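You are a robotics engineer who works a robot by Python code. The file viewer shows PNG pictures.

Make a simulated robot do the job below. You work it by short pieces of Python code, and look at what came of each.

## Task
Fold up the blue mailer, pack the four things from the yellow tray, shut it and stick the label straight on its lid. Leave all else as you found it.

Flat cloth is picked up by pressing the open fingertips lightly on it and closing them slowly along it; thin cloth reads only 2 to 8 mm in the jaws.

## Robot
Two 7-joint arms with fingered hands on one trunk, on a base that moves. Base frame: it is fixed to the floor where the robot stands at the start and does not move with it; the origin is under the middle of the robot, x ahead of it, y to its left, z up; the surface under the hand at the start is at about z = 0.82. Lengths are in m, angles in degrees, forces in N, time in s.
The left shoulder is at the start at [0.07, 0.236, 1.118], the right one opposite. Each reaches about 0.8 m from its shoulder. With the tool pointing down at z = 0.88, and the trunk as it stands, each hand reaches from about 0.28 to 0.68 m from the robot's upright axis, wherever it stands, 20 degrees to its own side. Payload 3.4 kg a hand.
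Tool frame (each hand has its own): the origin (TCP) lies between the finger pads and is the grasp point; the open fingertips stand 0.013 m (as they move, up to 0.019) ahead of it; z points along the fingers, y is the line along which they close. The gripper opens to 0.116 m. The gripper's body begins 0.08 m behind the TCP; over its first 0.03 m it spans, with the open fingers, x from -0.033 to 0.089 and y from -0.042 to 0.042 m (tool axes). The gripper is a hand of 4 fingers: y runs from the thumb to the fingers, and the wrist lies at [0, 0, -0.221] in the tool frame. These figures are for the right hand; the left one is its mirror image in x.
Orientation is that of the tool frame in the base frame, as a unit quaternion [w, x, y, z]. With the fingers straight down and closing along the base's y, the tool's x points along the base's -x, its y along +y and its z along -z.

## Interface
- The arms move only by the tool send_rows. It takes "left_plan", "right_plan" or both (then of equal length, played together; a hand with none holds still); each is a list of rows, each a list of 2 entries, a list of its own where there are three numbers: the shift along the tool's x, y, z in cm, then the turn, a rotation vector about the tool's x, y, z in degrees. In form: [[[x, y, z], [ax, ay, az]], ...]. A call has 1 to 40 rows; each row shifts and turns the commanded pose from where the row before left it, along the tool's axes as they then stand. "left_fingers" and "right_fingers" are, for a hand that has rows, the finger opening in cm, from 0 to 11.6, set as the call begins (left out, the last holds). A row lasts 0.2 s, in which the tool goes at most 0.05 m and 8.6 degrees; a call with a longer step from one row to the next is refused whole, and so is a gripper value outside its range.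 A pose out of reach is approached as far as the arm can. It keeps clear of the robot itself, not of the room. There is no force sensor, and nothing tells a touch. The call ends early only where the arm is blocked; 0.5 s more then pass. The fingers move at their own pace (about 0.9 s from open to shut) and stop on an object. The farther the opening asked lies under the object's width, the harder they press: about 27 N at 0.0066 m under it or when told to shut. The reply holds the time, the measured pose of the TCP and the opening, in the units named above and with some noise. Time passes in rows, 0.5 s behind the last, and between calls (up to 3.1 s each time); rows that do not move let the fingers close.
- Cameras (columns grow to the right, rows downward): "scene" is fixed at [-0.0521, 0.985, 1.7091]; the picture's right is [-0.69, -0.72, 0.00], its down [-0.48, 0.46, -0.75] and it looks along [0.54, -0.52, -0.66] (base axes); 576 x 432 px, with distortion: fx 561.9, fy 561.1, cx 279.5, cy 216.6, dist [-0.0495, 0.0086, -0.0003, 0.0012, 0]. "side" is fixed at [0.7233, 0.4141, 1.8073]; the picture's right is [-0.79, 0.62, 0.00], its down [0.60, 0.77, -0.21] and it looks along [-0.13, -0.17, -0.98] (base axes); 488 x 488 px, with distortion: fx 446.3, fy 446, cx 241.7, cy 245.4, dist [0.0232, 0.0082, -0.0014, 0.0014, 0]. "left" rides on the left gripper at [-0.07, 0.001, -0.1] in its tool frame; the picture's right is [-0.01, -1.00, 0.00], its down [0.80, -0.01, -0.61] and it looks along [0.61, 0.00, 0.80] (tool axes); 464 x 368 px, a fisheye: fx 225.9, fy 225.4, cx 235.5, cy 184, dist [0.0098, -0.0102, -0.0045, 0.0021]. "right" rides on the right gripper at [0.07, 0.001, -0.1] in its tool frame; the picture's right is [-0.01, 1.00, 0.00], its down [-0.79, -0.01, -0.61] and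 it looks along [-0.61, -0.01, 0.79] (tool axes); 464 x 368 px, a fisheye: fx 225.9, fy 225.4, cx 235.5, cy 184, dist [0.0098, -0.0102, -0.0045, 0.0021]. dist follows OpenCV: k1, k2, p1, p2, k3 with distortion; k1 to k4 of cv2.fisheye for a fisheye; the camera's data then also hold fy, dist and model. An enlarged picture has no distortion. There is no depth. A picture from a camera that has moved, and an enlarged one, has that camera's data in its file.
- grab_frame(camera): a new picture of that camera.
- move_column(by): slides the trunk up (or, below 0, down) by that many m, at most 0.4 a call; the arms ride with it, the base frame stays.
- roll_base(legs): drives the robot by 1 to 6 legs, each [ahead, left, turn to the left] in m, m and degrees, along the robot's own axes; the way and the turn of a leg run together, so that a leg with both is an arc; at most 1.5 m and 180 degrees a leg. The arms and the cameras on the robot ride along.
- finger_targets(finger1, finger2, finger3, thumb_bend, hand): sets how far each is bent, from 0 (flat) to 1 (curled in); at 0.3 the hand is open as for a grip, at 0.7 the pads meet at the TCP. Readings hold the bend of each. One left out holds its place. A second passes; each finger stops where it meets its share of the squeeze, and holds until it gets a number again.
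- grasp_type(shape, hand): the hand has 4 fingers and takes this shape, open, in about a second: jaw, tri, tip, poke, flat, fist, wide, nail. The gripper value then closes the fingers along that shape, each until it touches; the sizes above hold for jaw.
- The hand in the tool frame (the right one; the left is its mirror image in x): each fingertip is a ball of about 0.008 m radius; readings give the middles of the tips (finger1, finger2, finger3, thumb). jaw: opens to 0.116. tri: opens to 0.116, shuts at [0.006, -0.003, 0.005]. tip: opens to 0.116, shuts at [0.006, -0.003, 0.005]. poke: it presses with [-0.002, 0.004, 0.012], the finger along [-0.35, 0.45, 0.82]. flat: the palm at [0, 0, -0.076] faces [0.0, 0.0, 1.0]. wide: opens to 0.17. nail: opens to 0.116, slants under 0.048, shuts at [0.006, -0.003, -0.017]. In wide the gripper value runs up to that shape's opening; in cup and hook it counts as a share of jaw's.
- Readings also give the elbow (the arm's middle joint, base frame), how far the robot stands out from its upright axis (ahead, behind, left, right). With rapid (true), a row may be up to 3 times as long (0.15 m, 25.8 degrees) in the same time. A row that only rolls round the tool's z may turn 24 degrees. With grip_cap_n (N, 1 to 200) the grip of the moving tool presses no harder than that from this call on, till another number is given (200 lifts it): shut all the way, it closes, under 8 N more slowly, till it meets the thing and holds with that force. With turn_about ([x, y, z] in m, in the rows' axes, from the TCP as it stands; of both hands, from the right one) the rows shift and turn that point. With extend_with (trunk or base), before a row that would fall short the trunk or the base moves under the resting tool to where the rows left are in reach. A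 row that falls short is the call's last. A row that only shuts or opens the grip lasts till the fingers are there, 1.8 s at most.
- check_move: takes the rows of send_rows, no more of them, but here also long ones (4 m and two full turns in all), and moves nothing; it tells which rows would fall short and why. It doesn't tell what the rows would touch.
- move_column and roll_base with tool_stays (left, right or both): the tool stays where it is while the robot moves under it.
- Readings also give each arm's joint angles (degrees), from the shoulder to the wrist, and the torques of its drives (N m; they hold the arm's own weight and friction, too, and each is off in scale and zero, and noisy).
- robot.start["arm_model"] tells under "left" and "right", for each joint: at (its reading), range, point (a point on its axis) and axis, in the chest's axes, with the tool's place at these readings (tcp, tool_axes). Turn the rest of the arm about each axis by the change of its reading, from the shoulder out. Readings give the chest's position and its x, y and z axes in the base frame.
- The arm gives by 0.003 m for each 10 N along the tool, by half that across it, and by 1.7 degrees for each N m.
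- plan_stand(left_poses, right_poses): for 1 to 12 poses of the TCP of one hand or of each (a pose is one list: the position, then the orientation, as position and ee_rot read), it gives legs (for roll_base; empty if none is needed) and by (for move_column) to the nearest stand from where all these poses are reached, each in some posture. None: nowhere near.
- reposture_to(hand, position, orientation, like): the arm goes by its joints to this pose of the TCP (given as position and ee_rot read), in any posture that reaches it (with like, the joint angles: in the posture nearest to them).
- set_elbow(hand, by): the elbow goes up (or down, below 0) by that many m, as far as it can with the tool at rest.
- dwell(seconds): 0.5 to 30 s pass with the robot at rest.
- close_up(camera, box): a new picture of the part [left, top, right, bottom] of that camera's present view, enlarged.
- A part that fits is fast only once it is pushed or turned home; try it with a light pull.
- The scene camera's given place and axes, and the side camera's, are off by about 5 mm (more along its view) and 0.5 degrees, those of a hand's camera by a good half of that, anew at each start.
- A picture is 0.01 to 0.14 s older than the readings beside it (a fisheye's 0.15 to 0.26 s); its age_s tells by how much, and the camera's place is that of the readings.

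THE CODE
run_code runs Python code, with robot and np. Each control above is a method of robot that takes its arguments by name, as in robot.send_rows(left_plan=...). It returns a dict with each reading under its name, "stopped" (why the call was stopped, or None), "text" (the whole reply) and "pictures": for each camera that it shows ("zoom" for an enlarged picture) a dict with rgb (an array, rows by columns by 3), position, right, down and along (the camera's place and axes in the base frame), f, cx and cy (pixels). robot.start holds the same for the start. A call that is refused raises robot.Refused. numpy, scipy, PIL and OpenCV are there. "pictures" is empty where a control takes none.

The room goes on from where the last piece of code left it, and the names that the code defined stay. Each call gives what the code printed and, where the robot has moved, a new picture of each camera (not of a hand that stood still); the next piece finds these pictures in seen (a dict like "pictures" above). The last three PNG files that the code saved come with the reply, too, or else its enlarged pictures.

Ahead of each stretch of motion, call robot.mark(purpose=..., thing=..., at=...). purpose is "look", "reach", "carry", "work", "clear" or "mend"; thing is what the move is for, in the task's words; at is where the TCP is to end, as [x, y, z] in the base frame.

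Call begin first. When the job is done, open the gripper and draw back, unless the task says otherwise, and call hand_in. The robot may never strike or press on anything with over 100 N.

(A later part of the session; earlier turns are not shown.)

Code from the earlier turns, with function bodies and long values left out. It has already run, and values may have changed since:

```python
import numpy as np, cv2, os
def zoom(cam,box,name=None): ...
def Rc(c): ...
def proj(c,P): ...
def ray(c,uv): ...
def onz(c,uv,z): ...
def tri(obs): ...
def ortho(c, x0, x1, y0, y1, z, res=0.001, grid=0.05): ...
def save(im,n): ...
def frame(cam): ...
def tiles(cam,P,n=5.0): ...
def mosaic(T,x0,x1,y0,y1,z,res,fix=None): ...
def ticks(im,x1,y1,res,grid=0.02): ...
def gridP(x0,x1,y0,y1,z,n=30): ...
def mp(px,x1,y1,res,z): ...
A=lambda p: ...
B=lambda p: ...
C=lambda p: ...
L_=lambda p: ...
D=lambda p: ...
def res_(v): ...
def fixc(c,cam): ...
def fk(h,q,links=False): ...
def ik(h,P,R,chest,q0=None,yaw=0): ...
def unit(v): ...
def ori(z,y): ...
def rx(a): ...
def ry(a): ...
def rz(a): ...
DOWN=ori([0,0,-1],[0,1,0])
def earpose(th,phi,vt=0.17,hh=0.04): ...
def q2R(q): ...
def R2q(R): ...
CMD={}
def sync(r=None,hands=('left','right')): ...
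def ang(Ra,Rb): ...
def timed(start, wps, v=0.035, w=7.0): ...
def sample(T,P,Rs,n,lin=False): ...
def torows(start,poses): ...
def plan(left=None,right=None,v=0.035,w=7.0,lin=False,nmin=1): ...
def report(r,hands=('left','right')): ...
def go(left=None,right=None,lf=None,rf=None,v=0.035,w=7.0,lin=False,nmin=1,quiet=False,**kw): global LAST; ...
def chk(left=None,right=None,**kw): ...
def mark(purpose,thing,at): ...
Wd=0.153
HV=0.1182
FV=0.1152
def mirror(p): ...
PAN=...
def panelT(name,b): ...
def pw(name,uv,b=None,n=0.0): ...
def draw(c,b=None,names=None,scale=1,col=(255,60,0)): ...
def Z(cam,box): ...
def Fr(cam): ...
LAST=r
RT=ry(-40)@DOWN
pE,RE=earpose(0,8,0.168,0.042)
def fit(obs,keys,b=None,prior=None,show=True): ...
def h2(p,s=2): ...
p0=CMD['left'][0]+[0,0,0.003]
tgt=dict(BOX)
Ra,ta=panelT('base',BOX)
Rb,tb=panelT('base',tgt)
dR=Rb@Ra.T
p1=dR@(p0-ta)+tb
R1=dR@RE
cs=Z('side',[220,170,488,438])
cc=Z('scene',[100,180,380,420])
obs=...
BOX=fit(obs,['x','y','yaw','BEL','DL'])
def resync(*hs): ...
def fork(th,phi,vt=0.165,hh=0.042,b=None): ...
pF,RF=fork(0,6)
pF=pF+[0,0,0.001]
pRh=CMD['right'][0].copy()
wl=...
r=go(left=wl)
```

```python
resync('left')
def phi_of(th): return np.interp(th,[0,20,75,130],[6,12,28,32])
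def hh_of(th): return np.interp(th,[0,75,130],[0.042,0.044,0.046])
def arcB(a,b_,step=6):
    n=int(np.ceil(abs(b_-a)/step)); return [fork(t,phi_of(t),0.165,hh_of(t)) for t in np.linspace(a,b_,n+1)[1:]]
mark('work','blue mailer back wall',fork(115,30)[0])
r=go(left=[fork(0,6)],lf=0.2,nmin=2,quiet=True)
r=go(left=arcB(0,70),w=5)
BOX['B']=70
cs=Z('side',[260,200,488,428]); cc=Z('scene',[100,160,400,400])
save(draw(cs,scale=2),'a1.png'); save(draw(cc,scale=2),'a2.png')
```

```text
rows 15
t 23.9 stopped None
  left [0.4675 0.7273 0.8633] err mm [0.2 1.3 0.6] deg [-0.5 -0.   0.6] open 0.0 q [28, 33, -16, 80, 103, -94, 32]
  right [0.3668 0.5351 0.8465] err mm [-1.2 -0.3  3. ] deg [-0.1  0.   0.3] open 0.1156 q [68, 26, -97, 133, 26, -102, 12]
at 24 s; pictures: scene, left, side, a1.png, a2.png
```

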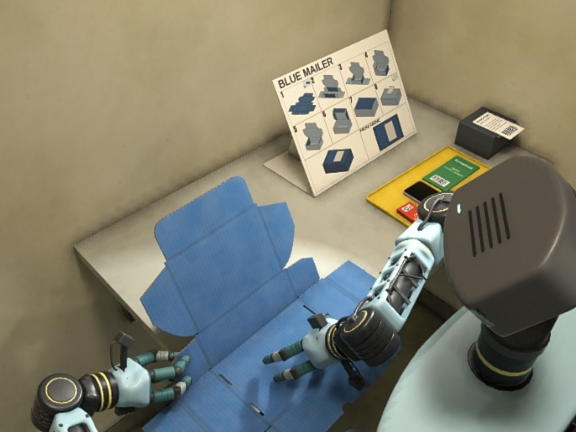

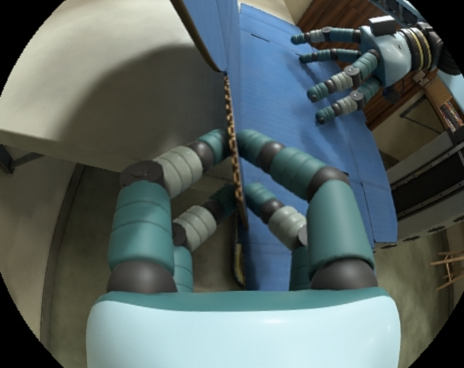

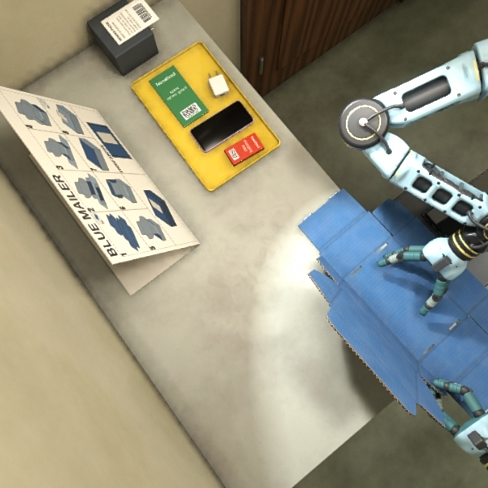

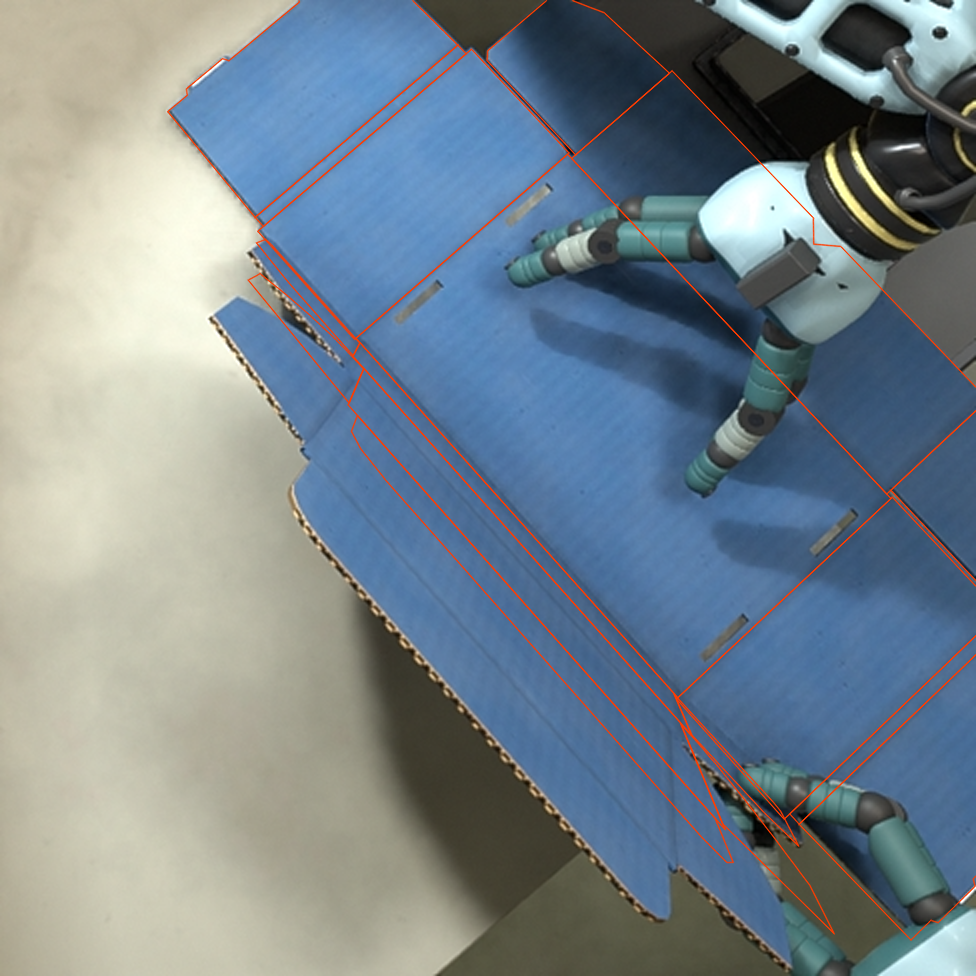

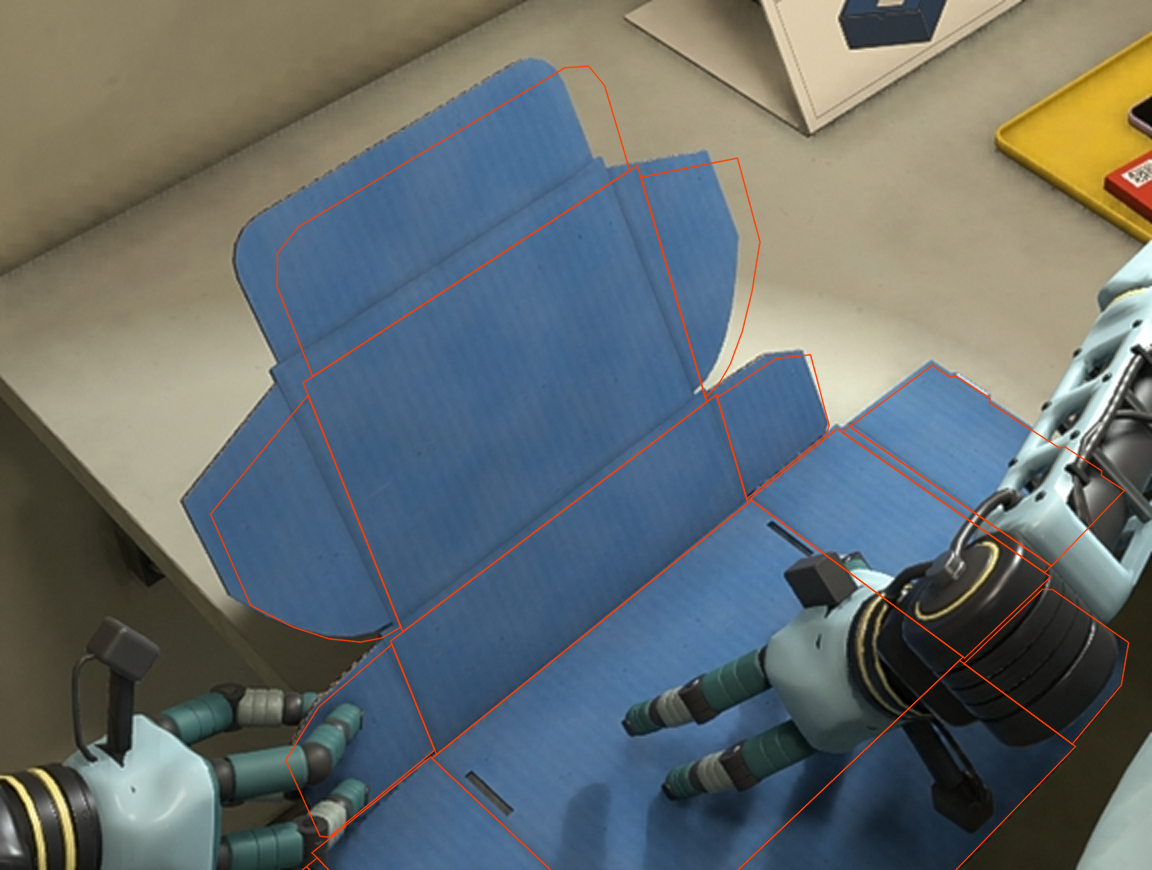

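```python
obs=[(cc,'lid',(0.377,0.1075),h2((271,369))),(cc,'lid',(0.377,-0.1075),h2((600,156))),(cc,'DL',(0.347,0.1725),h2((181,500))),(cc,'DR',(0.347,-0.1725),h2((707,150))),(cc,'BER',(Wd+0.057,-0.187),h2((802,350))),(cc,'B',(0.228,-FV),h2((708,392))),
(cs,'DR',(0.347,-0.1725),h2((211,318))),(cs,'lid',(0.377,-0.1075),h2((303,450))),(cs,'lid',(0.377,0.1075),h2((675,868))),(cs,'BER',(Wd+0.057,-0.187),h2((250,253)))]
BOX=fit(obs,['B','lid','DL','DR','BER'])
print(r['left_joint torques'],r['right_joint torques'])
r=go(left=arcB(70,120),w=5)
BOX['B']=116
cs=Z('side',[260,200,488,428]); cc=Z('scene',[100,160,400,400])
save(draw(cs,scale=2),'a1.png'); save(draw(cc,scale=2),'a2.png')
print(r['left_joint torques'],r['right_joint torques'])
```

```text
{'B': 64.9, 'lid': -2.5, 'DL': -3.3, 'DR': -1.4, 'BER': -1.1} res [1.4, 1.1, 2.5, 1.6, 0.2, -0.4, 0.3, 1.4, 0.1, 1.1, -0.1, -0.2, -2.4, -1.0, -2.1, -2.3, -2.5, -0.0, -1.8, -1.1]
[9.81, 3.39, 2.06, 5.61, 0.77, -0.91, -0.24] [6.32, 1.44, 2.88, 0.63, 0.41, 0.1, 0.19]
rows 11
t 26.6 stopped None
  left [0.4305 0.7265 0.8611] err mm [1.  1.8 0.1] deg [-0.6 -0.1 -0.3] open 0.0 q [-3, 37, 0, 113, 92, -70, -3]
  right [0.3664 0.537  0.8448] err mm [-1.6  1.6  1.3] deg [0.2 0.2 0.5] open 0.116 q [68, 27, -97, 134, 26, -102, 12]
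[5.84, 3.82, 1.92, 6.06, 0.96, -0.06, -0.12] [6.63, 0.38, 3.12, -0.12, 0.19, 0.1, 0.23]
at 27 s; pictures: scene, left, side, a1.png, a2.png
```

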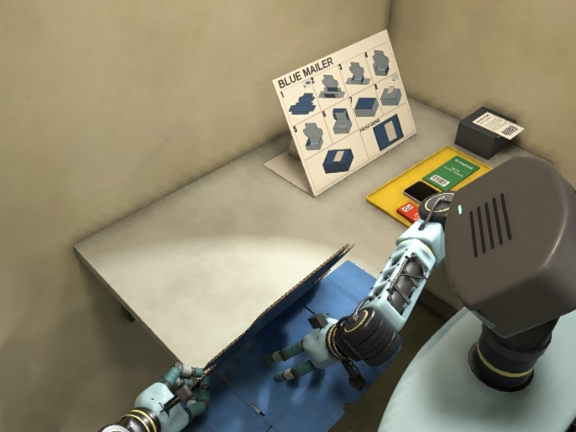

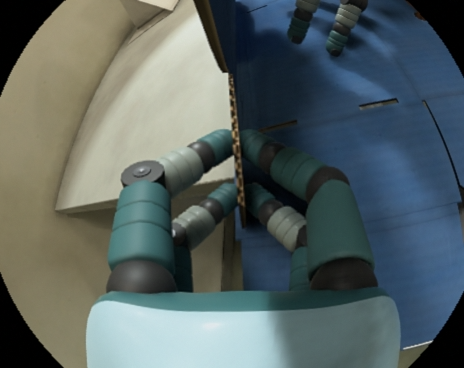

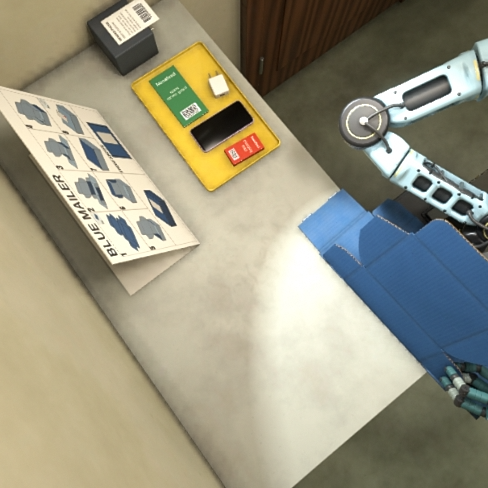

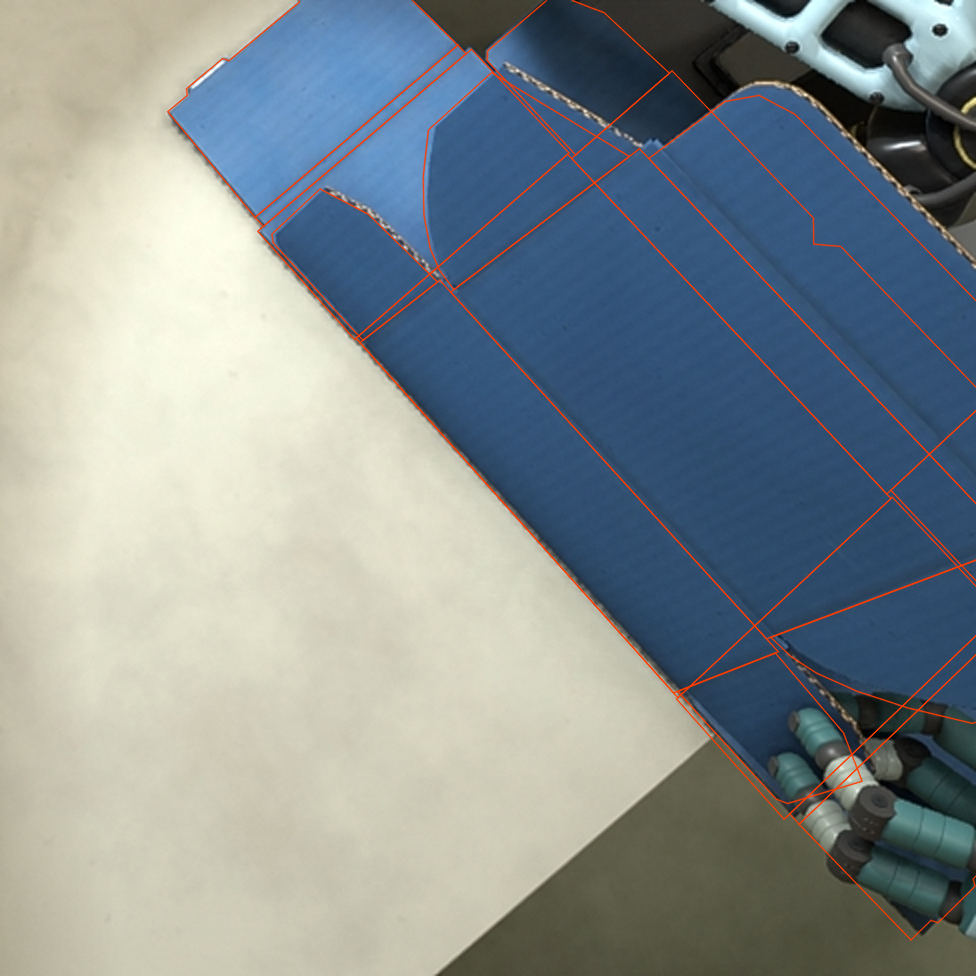

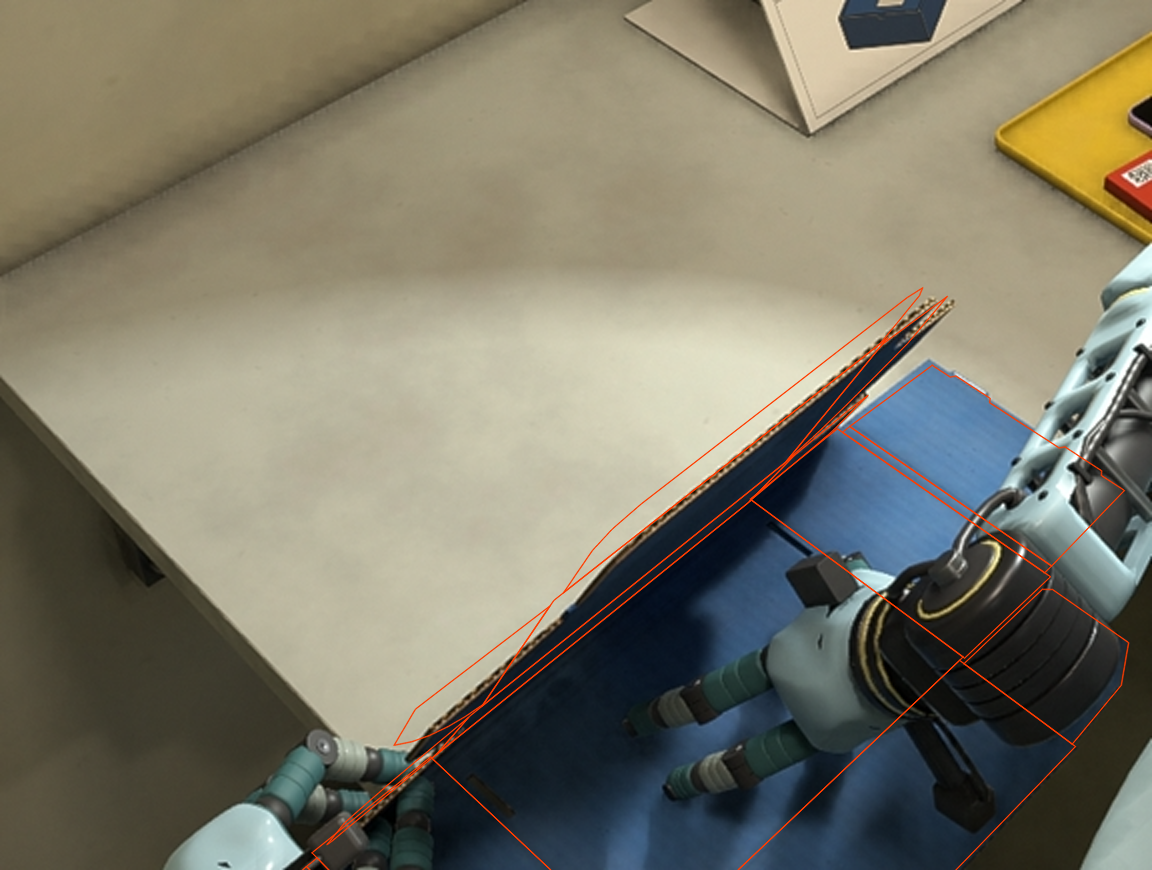

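```python
mark('work','blue mailer back wall',fork(90,30)[0])
r=go(left=arcB(120,90),w=5,lf=2.2)
BOX['B']=90; BOX['lid']=0; BOX.update(DL=0,DR=0,BER=0)
cs=Z('side',[260,200,488,428]); cc=Z('scene',[100,160,400,400])
save(draw(cs,scale=2),'a1.png'); save(draw(cc,scale=2),'a2.png')
```

```text
rows 7
t 28.6 stopped None
  left [0.452  0.7284 0.8665] err mm [-0.3  2.9  0.5] deg [ 0.   0.2 -0.1] open 0.0251 q [18, 38, -11, 96, 98, -85, 21]
  right [0.366  0.5366 0.8453] err mm [-2.   1.2  1.8] deg [-0.1  0.1  0.1] open 0.1157 q [68, 26, -97, 133, 26, -102, 12]
at 29 s; pictures: scene, left, side, a1.png, a2.png
```

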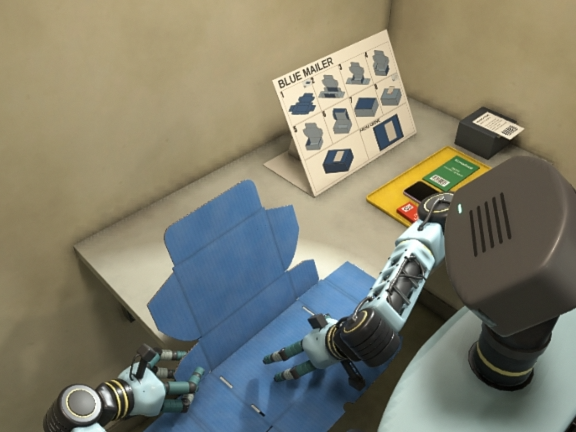

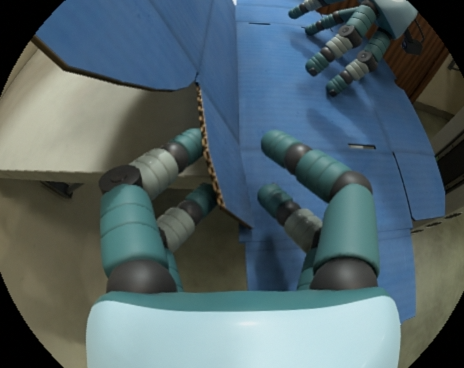

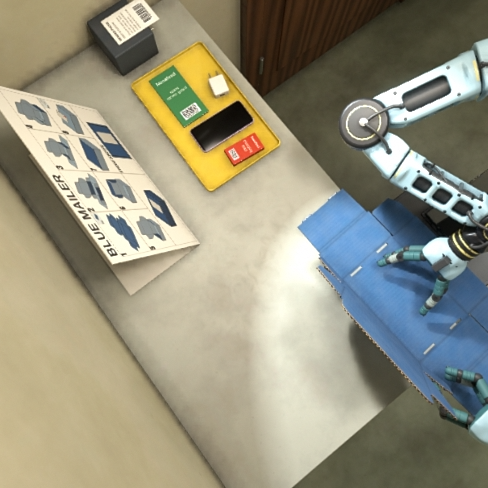

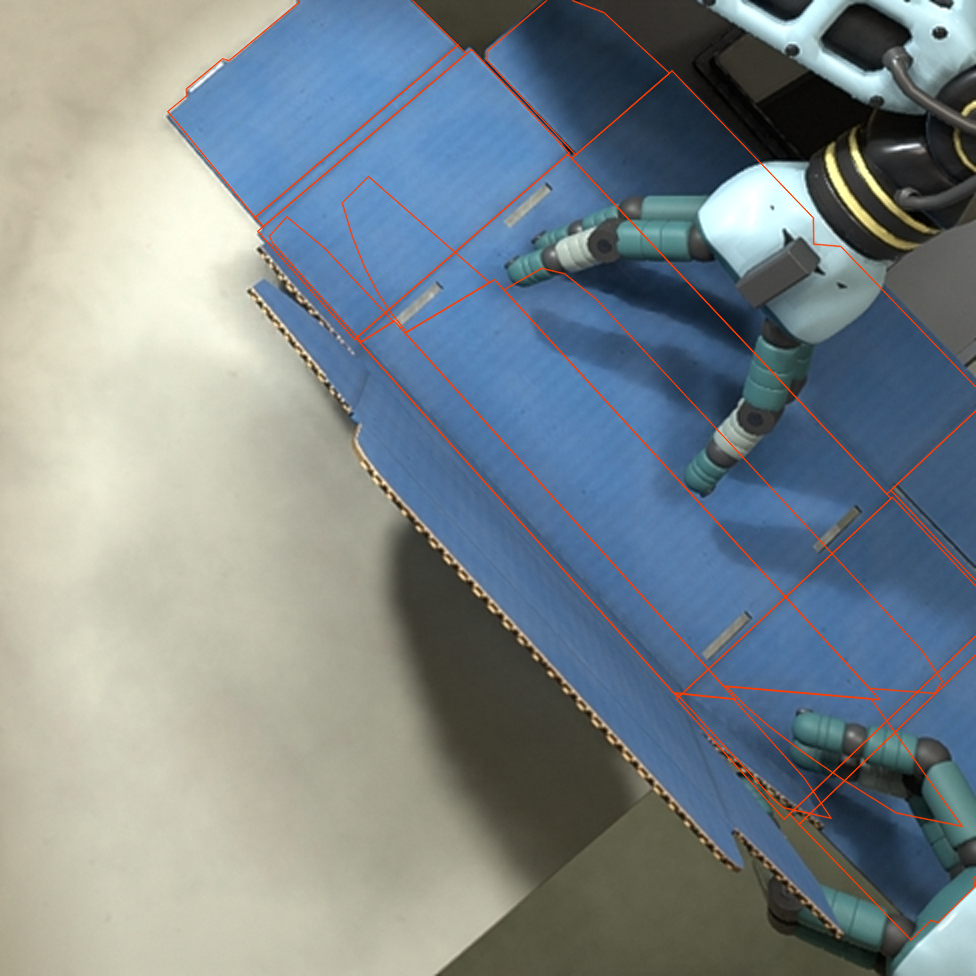

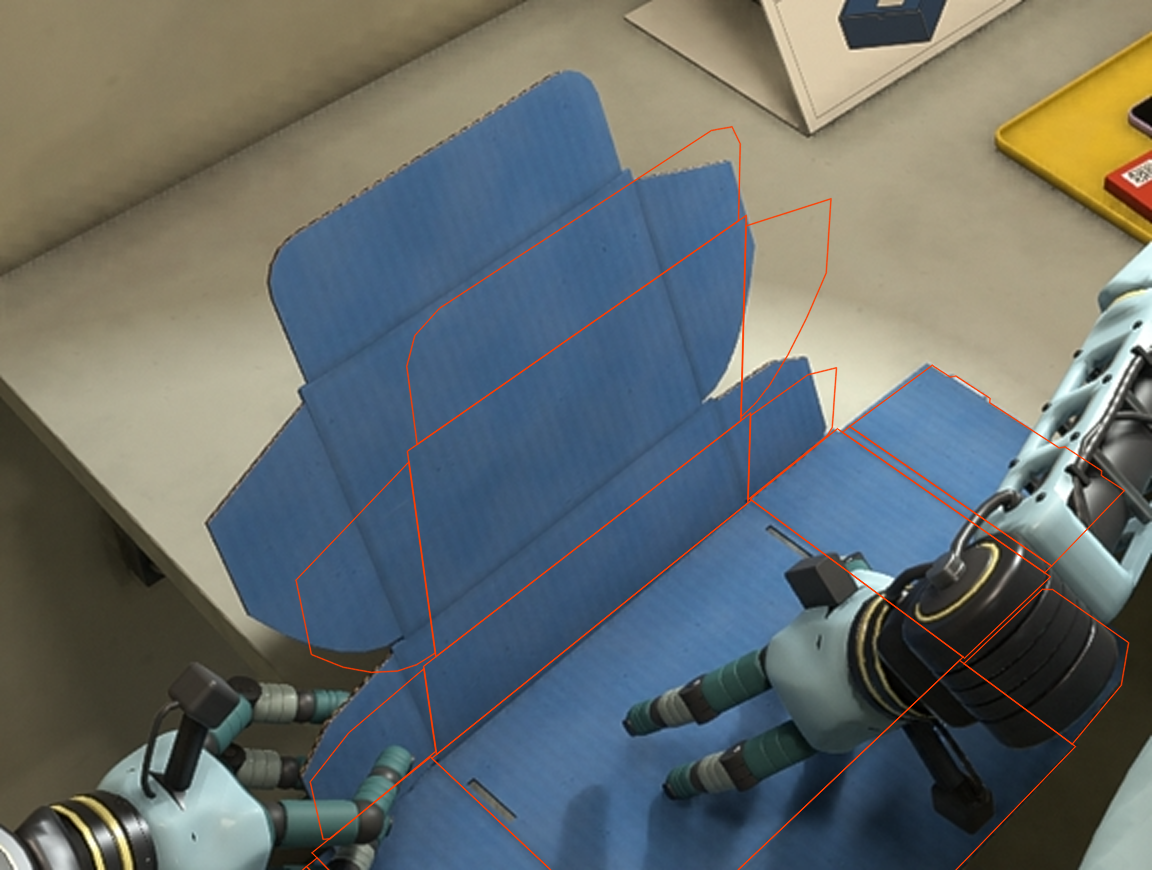

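```python
cl=Fr('left')
obs=[(cc,'lid',(0.377,0.1075),h2((300,387))),(cc,'lid',(0.377,-0.1075),h2((629,169))),(cc,'DL',(0.347,0.1725),h2((206,522))),(cc,'DR',(0.347,-0.1725),h2((730,161))),(cc,'BER',(Wd+0.057,-0.187),h2((807,357))),(cc,'B',(0.228,-FV),h2((714,398))),
(cs,'DR',(0.347,-0.1725),h2((250,290))),(cs,'lid',(0.377,-0.1075),h2((351,419))),(cs,'lid',(0.377,0.1075),h2((735,831))),(cs,'BER',(Wd+0.057,-0.187),h2((260,249))),(cs,'DL',(0.347,0.1725),h2((841,937))),(cs,'BEL',(Wd+0.057,0.187),h2((824,829))),(cc,'BEL',(Wd+0.057,0.187),h2((302,772))),
(cs,'IR',(0.147,-0.2724),h2((167,117))),(cs,'base',(0.153,HV),h2((680,695))),(cs,'base',(0.0,HV),h2((895,488))),(cs,'base',(0.0,-HV),h2((573,154)))]
BOX['B']=69
BOX=fit(obs,['x','y','yaw','B','lid','DL','DR','BER','BEL'])
cz=Z('left',[130,40,330,260])
save(draw(cz,scale=2,names=['B','BEL','OL','base','DL']),'a1.png'); save(draw(cs,scale=2),'a2.png')
print(LAST['left_fingertips'],LAST['left_bend'])
```

```text
{'x': 0.303, 'y': 0.5546, 'yaw': 3.1, 'B': 70.3, 'lid': -1.3, 'DL': -0.8, 'DR': 0.1, 'BER': 0.1, 'BEL': 7.7} res [-0.3, 1.4, 0.4, -0.4, 0.1, -0.1, -0.1, -0.7, -0.2, -0.4, -0.2, -0.4, -0.3, -0.5, -0.2, -2.5, -0.3, 0.8, -0.4, -1.1, -0.0, -0.0, 0.4, 0.0, -1.3, 2.2, -0.1, -0.1, 3.5, -0.1, 0.5, 1.9, -2.9, -0.6]
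[[-0.0197, 0.0241, 0.0057], [0.0185, 0.0191, 0.0048], [0.0188, -0.0204, 0.0041], [-0.0185, -0.0188, 0.0048]] [0.59, 0.62, 0.62, 0.62]
at 29 s; pictures: a1.png, a2.png
```

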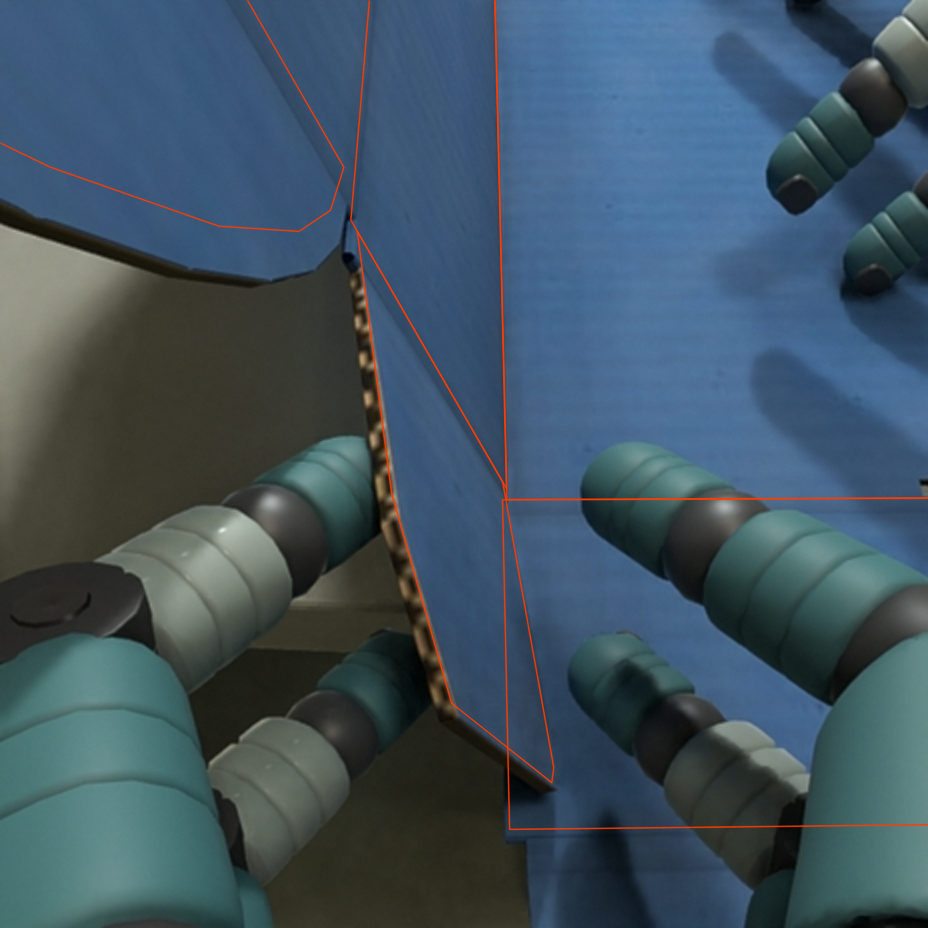

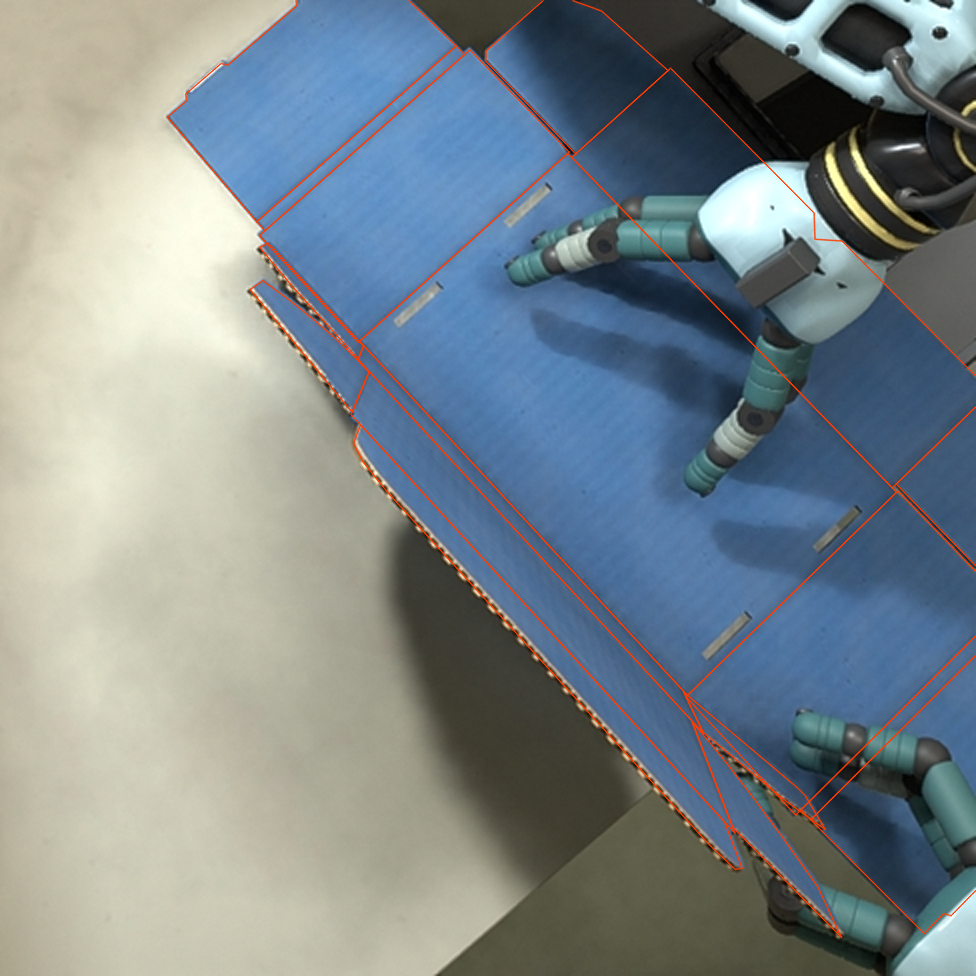

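```python
r=go(left=[CMD['left']],lf=6.0,nmin=2)
print(r['left_fingertips'])
cs=Z('side',[260,200,488,428]); cc=Z('scene',[100,160,400,400])
save(draw(cs,scale=2),'a1.png'); save(draw(cc,scale=2),'a2.png')
```

```text
rows 2
t 30.1 stopped None
  left [0.4508 0.7286 0.8672] err mm [-1.5  3.1  1.2] deg [-0.  -0.   0.3] open 0.0615 q [18, 38, -11, 96, 98, -85, 21]
  right [0.3659 0.5365 0.8454] err mm [-2.1  1.1  1.9] deg [0.1 0.1 0.1] open 0.116 q [68, 26, -97, 133, 26, -102, 12]
[[-0.0193, 0.0442, 0.0034], [0.0186, 0.038, 0.0049], [0.0183, -0.0377, 0.0048], [-0.0175, -0.0372, 0.0051]]
at 30 s; pictures: scene, left, side, a1.png, a2.png
```

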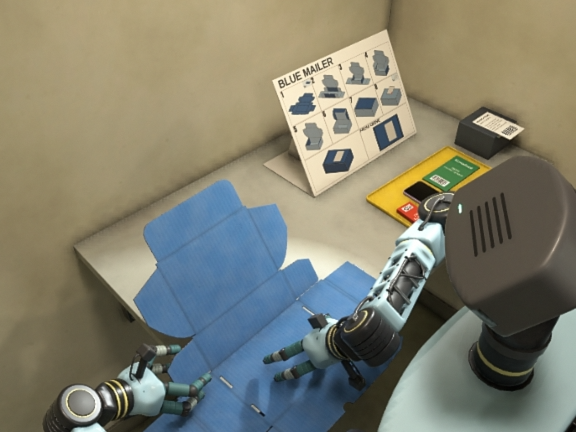

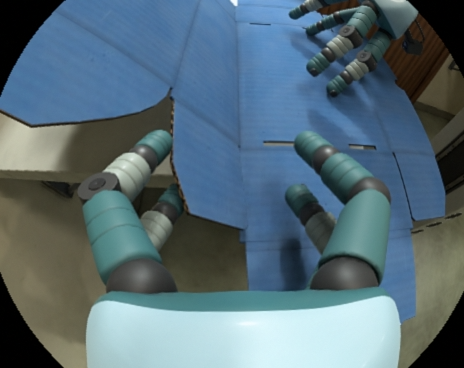

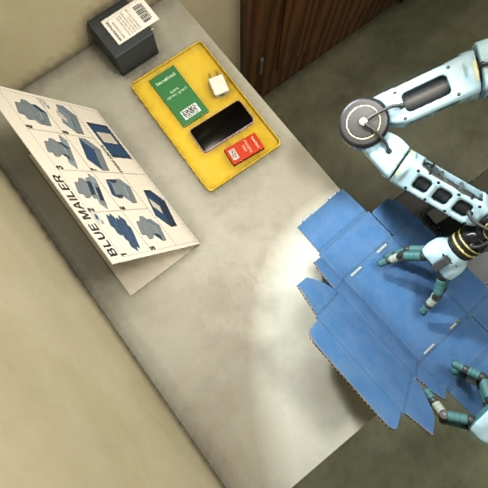

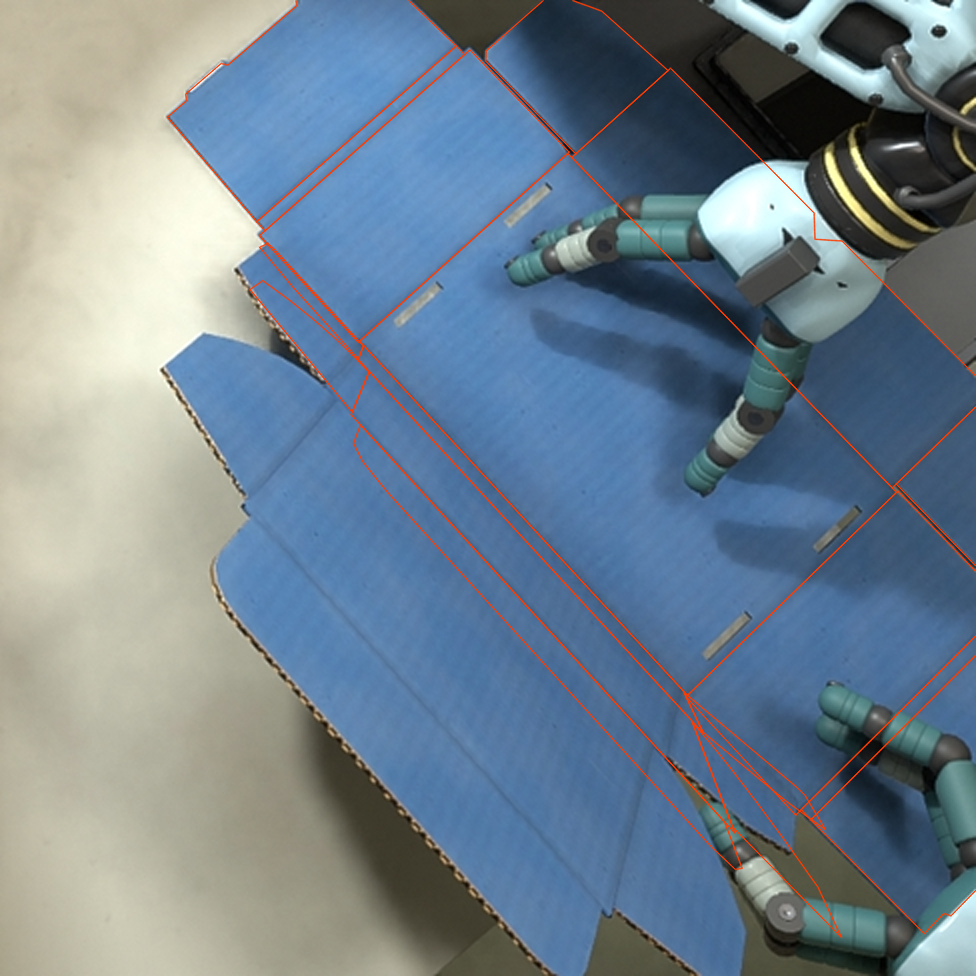

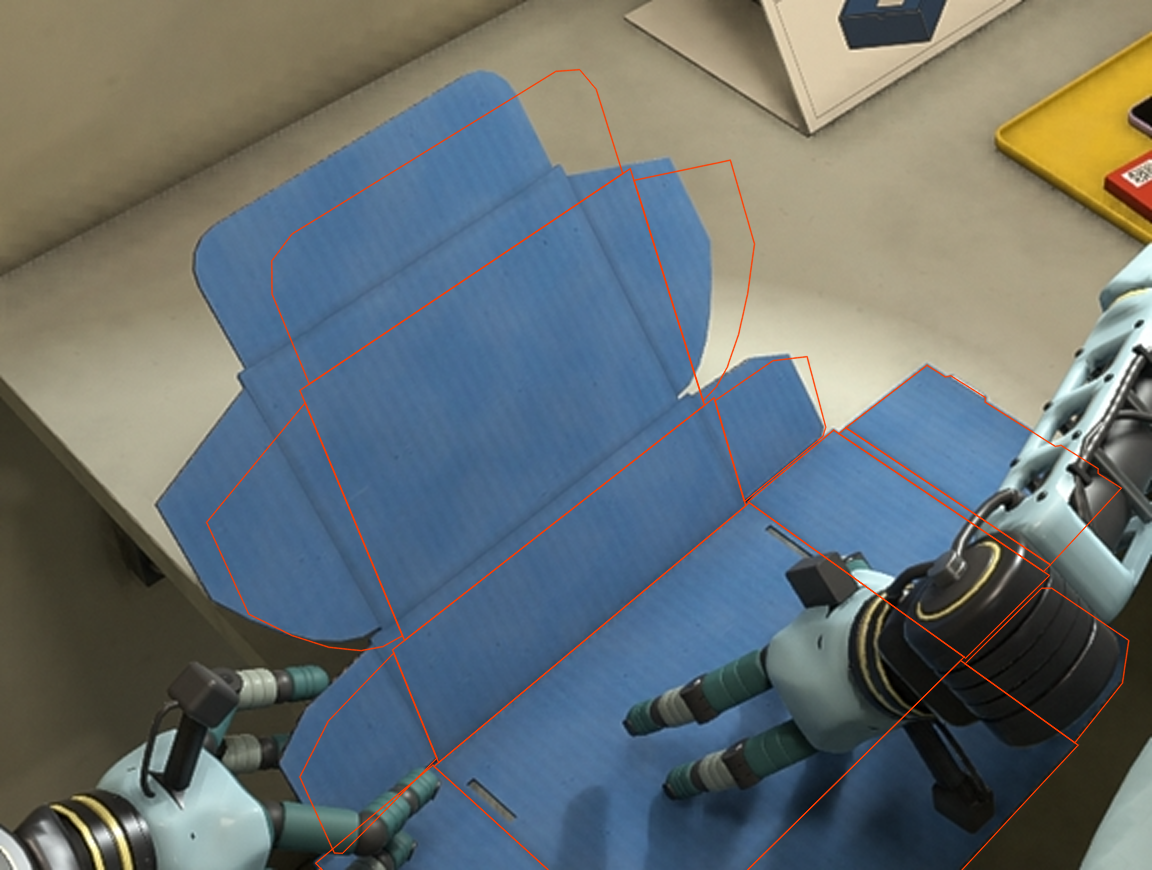

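```python
obs=[(cc,'lid',(0.377,0.1075),h2((238,376))),(cc,'lid',(0.377,-0.1075),h2((560,166))),(cc,'DL',(0.347,0.1725),h2((156,505))),(cc,'DR',(0.347,-0.1725),h2((669,158))),(cc,'BER',(Wd+0.057,-0.187),h2((788,355))),(cc,'B',(0.228,-FV),h2((688,392))),
(cs,'DR',(0.347,-0.1725),h2((162,370))),(cs,'lid',(0.377,-0.1075),h2((243,509))),(cs,'lid',(0.377,0.1075),h2((607,914))),(cs,'BER',(Wd+0.057,-0.187),h2((236,270))),(cs,'BEL',(Wd+0.057,0.187),h2((790,852))),(cc,'BEL',(Wd+0.057,0.187),h2((280,765))),
(cs,'IR',(0.147,-0.2724),h2((167,117))),(cs,'base',(0.153,HV),h2((686,697))),(cs,'base',(0.0,HV),h2((895,488))),(cs,'base',(0.0,-HV),h2((573,154)))]
BOX['B']=55
BOX=fit(obs,['x','y','yaw','B','lid','DL','DR','BER','BEL'])
cz=Z('left',[110,70,270,240])
save(draw(cz,scale=2,names=['B','BEL','OL','base','DL']),'a1.png')
z=Z('scene',[145,325,225,400],) ; save(z['rgb'],'a2.png')
pl,Rl=np.array(LAST['left_position']),q2R(LAST['left_ee_rot'])
Re,te=panelT('BEL',BOX)
print([(Re.T@(pl+Rl@np.array(t)-te)).round(4) for t in LAST['left_fingertips']])
```

```text
{'x': 0.3021, 'y': 0.5542, 'yaw': 3.1, 'B': 52.6, 'lid': 1.1, 'DL': 0.5, 'DR': 0.6, 'BER': 0.4, 'BEL': 6.1} res [-0.4, 0.1, -0.3, -0.3, 0.0, -0.3, -0.6, -0.2, -0.3, -0.8, 0.0, 0.5, -0.3, -0.9, -0.8, -1.2, 1.3, 1.6, -0.4, -0.9, 1.4, 0.5, -0.8, -1.0, 0.3, -0.6, 1.1, -1.9, 1.0, 1.0, -2.6, -1.3]
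[array([ 0.2312,  0.1526, -0.0059]), array([ 0.2006,  0.168 , -0.0235]), array([0.1549, 0.1754, 0.0364]), array([0.1798, 0.1598, 0.0568])]
at 31 s; pictures: a1.png, a2.png
```

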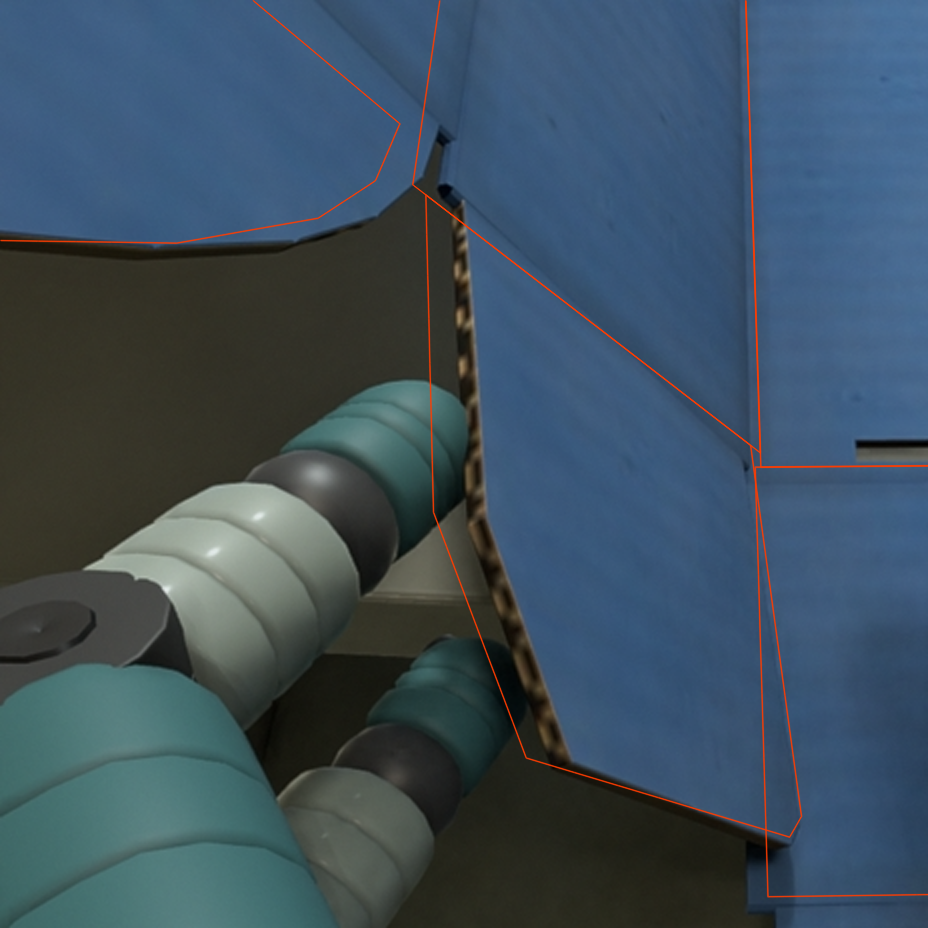

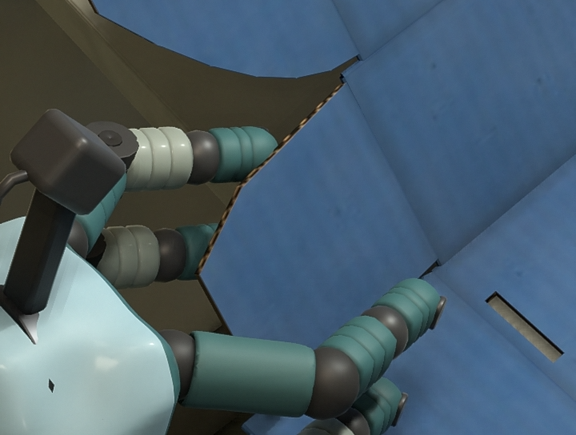

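```python
BOX.update(B=55,lid=-2,DL=0,DR=0,BER=0,x=0.3028,y=0.5545)
RH=rz(BOX['yaw'])@rx(15)@rz(90)@DOWN
print(RH)
pH=pw('base',(0.088,-0.235+0.017)); pH[2]=0.8395
p0=CMD['right'][0]
wr=[(p0+[0,-0.005,0.025],CMD['right'][1],0.02),(pH+[-0.003,0.01,0.035],RH),(pH+[0,0,0.006],RH,0.02),(pH+[0,0,-0.003],RH,0.005)]
chk(right=wr)
mark('reach','blue mailer',pH)
r=go(right=wr,rf=8.5)
print(r['right_fingertips'],r['right_joint torques'],r['left_fingertips'])
save(draw(Fr('right'),scale=2),'a1.png')
```

```text
[[ 0.0526 -0.9985 -0.0141]
 [-0.9645 -0.0545  0.2584]
 [-0.2588  0.     -0.9659]]
19 every row is in reach
right fingertips at the last pose, as now bent (base frame): [[0.336, 0.321, 0.826], [0.334, 0.357, 0.836], [0.466, 0.364, 0.836], [0.468, 0.328, 0.826]]
rows 19
t 34.8 stopped None
  left [0.4503 0.7285 0.8666] err mm [-2.   3.   0.6] deg [ 0.2 -0.  -0. ] open 0.0604 q [17, 38, -11, 96, 98, -85, 20]
  right [0.4004 0.3398 0.841 ] err mm [-2.1 -1.8  4.5] deg [-0.2 -0.2 -0.2] open 0.0854 q [81, 69, -92, 114, 94, -72, -140]
[[0.0189, 0.0503, 0.0041], [-0.0188, 0.0496, 0.0057], [-0.0188, -0.0509, 0.0056], [0.0179, -0.05, 0.0051]] [4.58, 1.16, 1.91, -0.01, -0.22, -0.29, -0.01] [[-0.0193, 0.0384, 0.0055], [0.0186, 0.038, 0.0049], [0.0183, -0.0377, 0.0048], [-0.0175, -0.0372, 0.0051]]
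at 35 s; pictures: scene, right, side, a1.png
```

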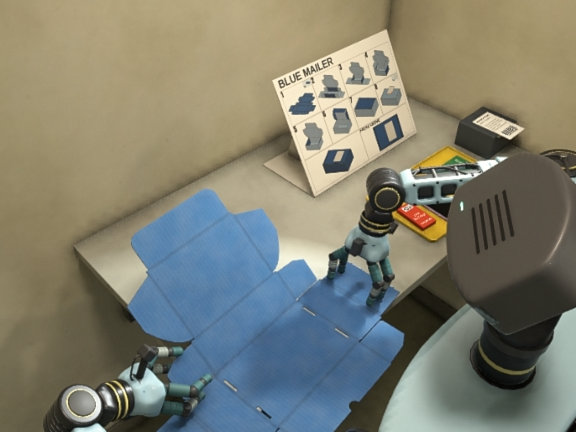

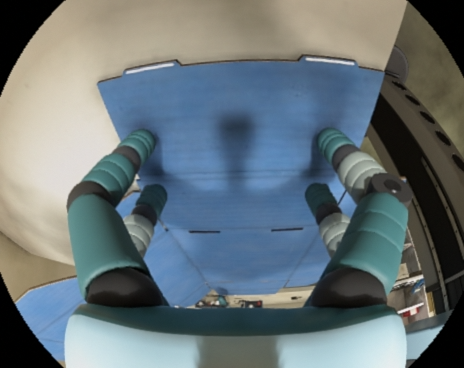

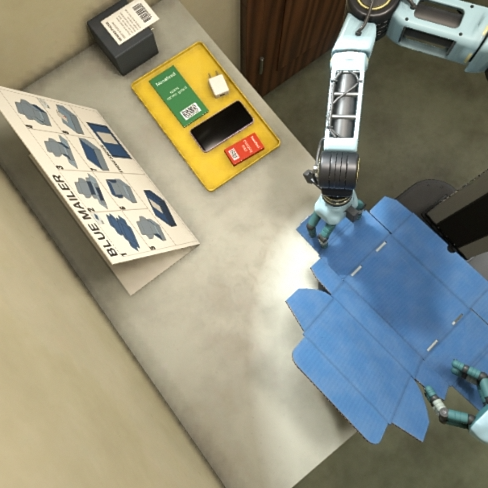

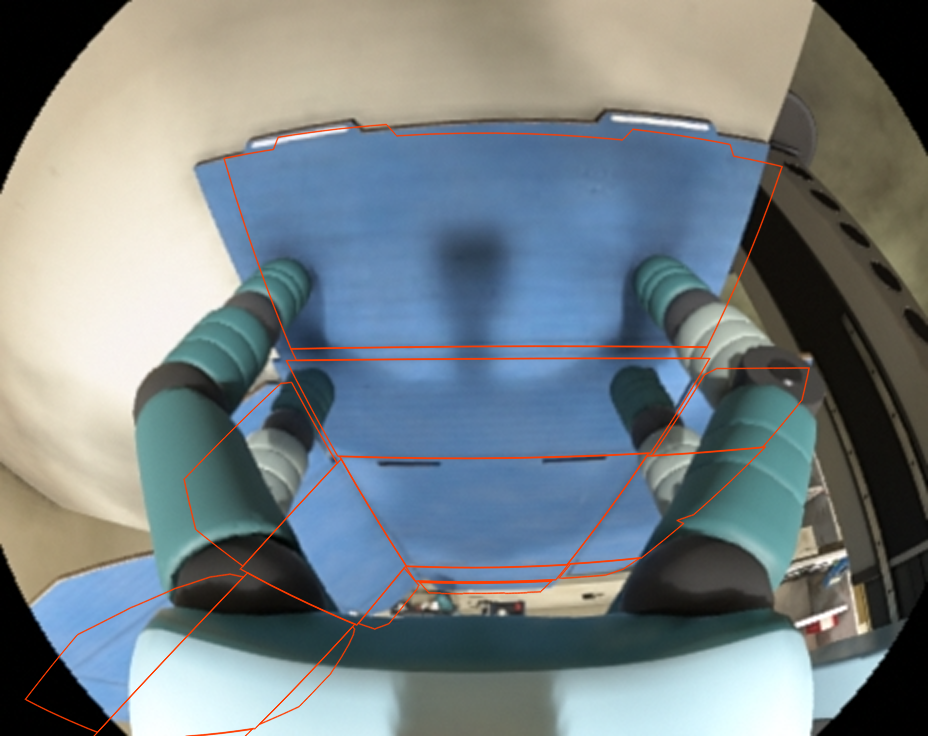

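```python
cs=Z('side',[260,200,488,450]); cc=Z('scene',[100,160,410,400]); cz=Fr('left')
save(draw(cs,scale=2),'a1.png'); save(draw(cc,scale=2),'a2.png'); save(draw(cz,scale=2),'a3.png')
```

```text
at 35 s; pictures: a1.png, a2.png, a3.png
```

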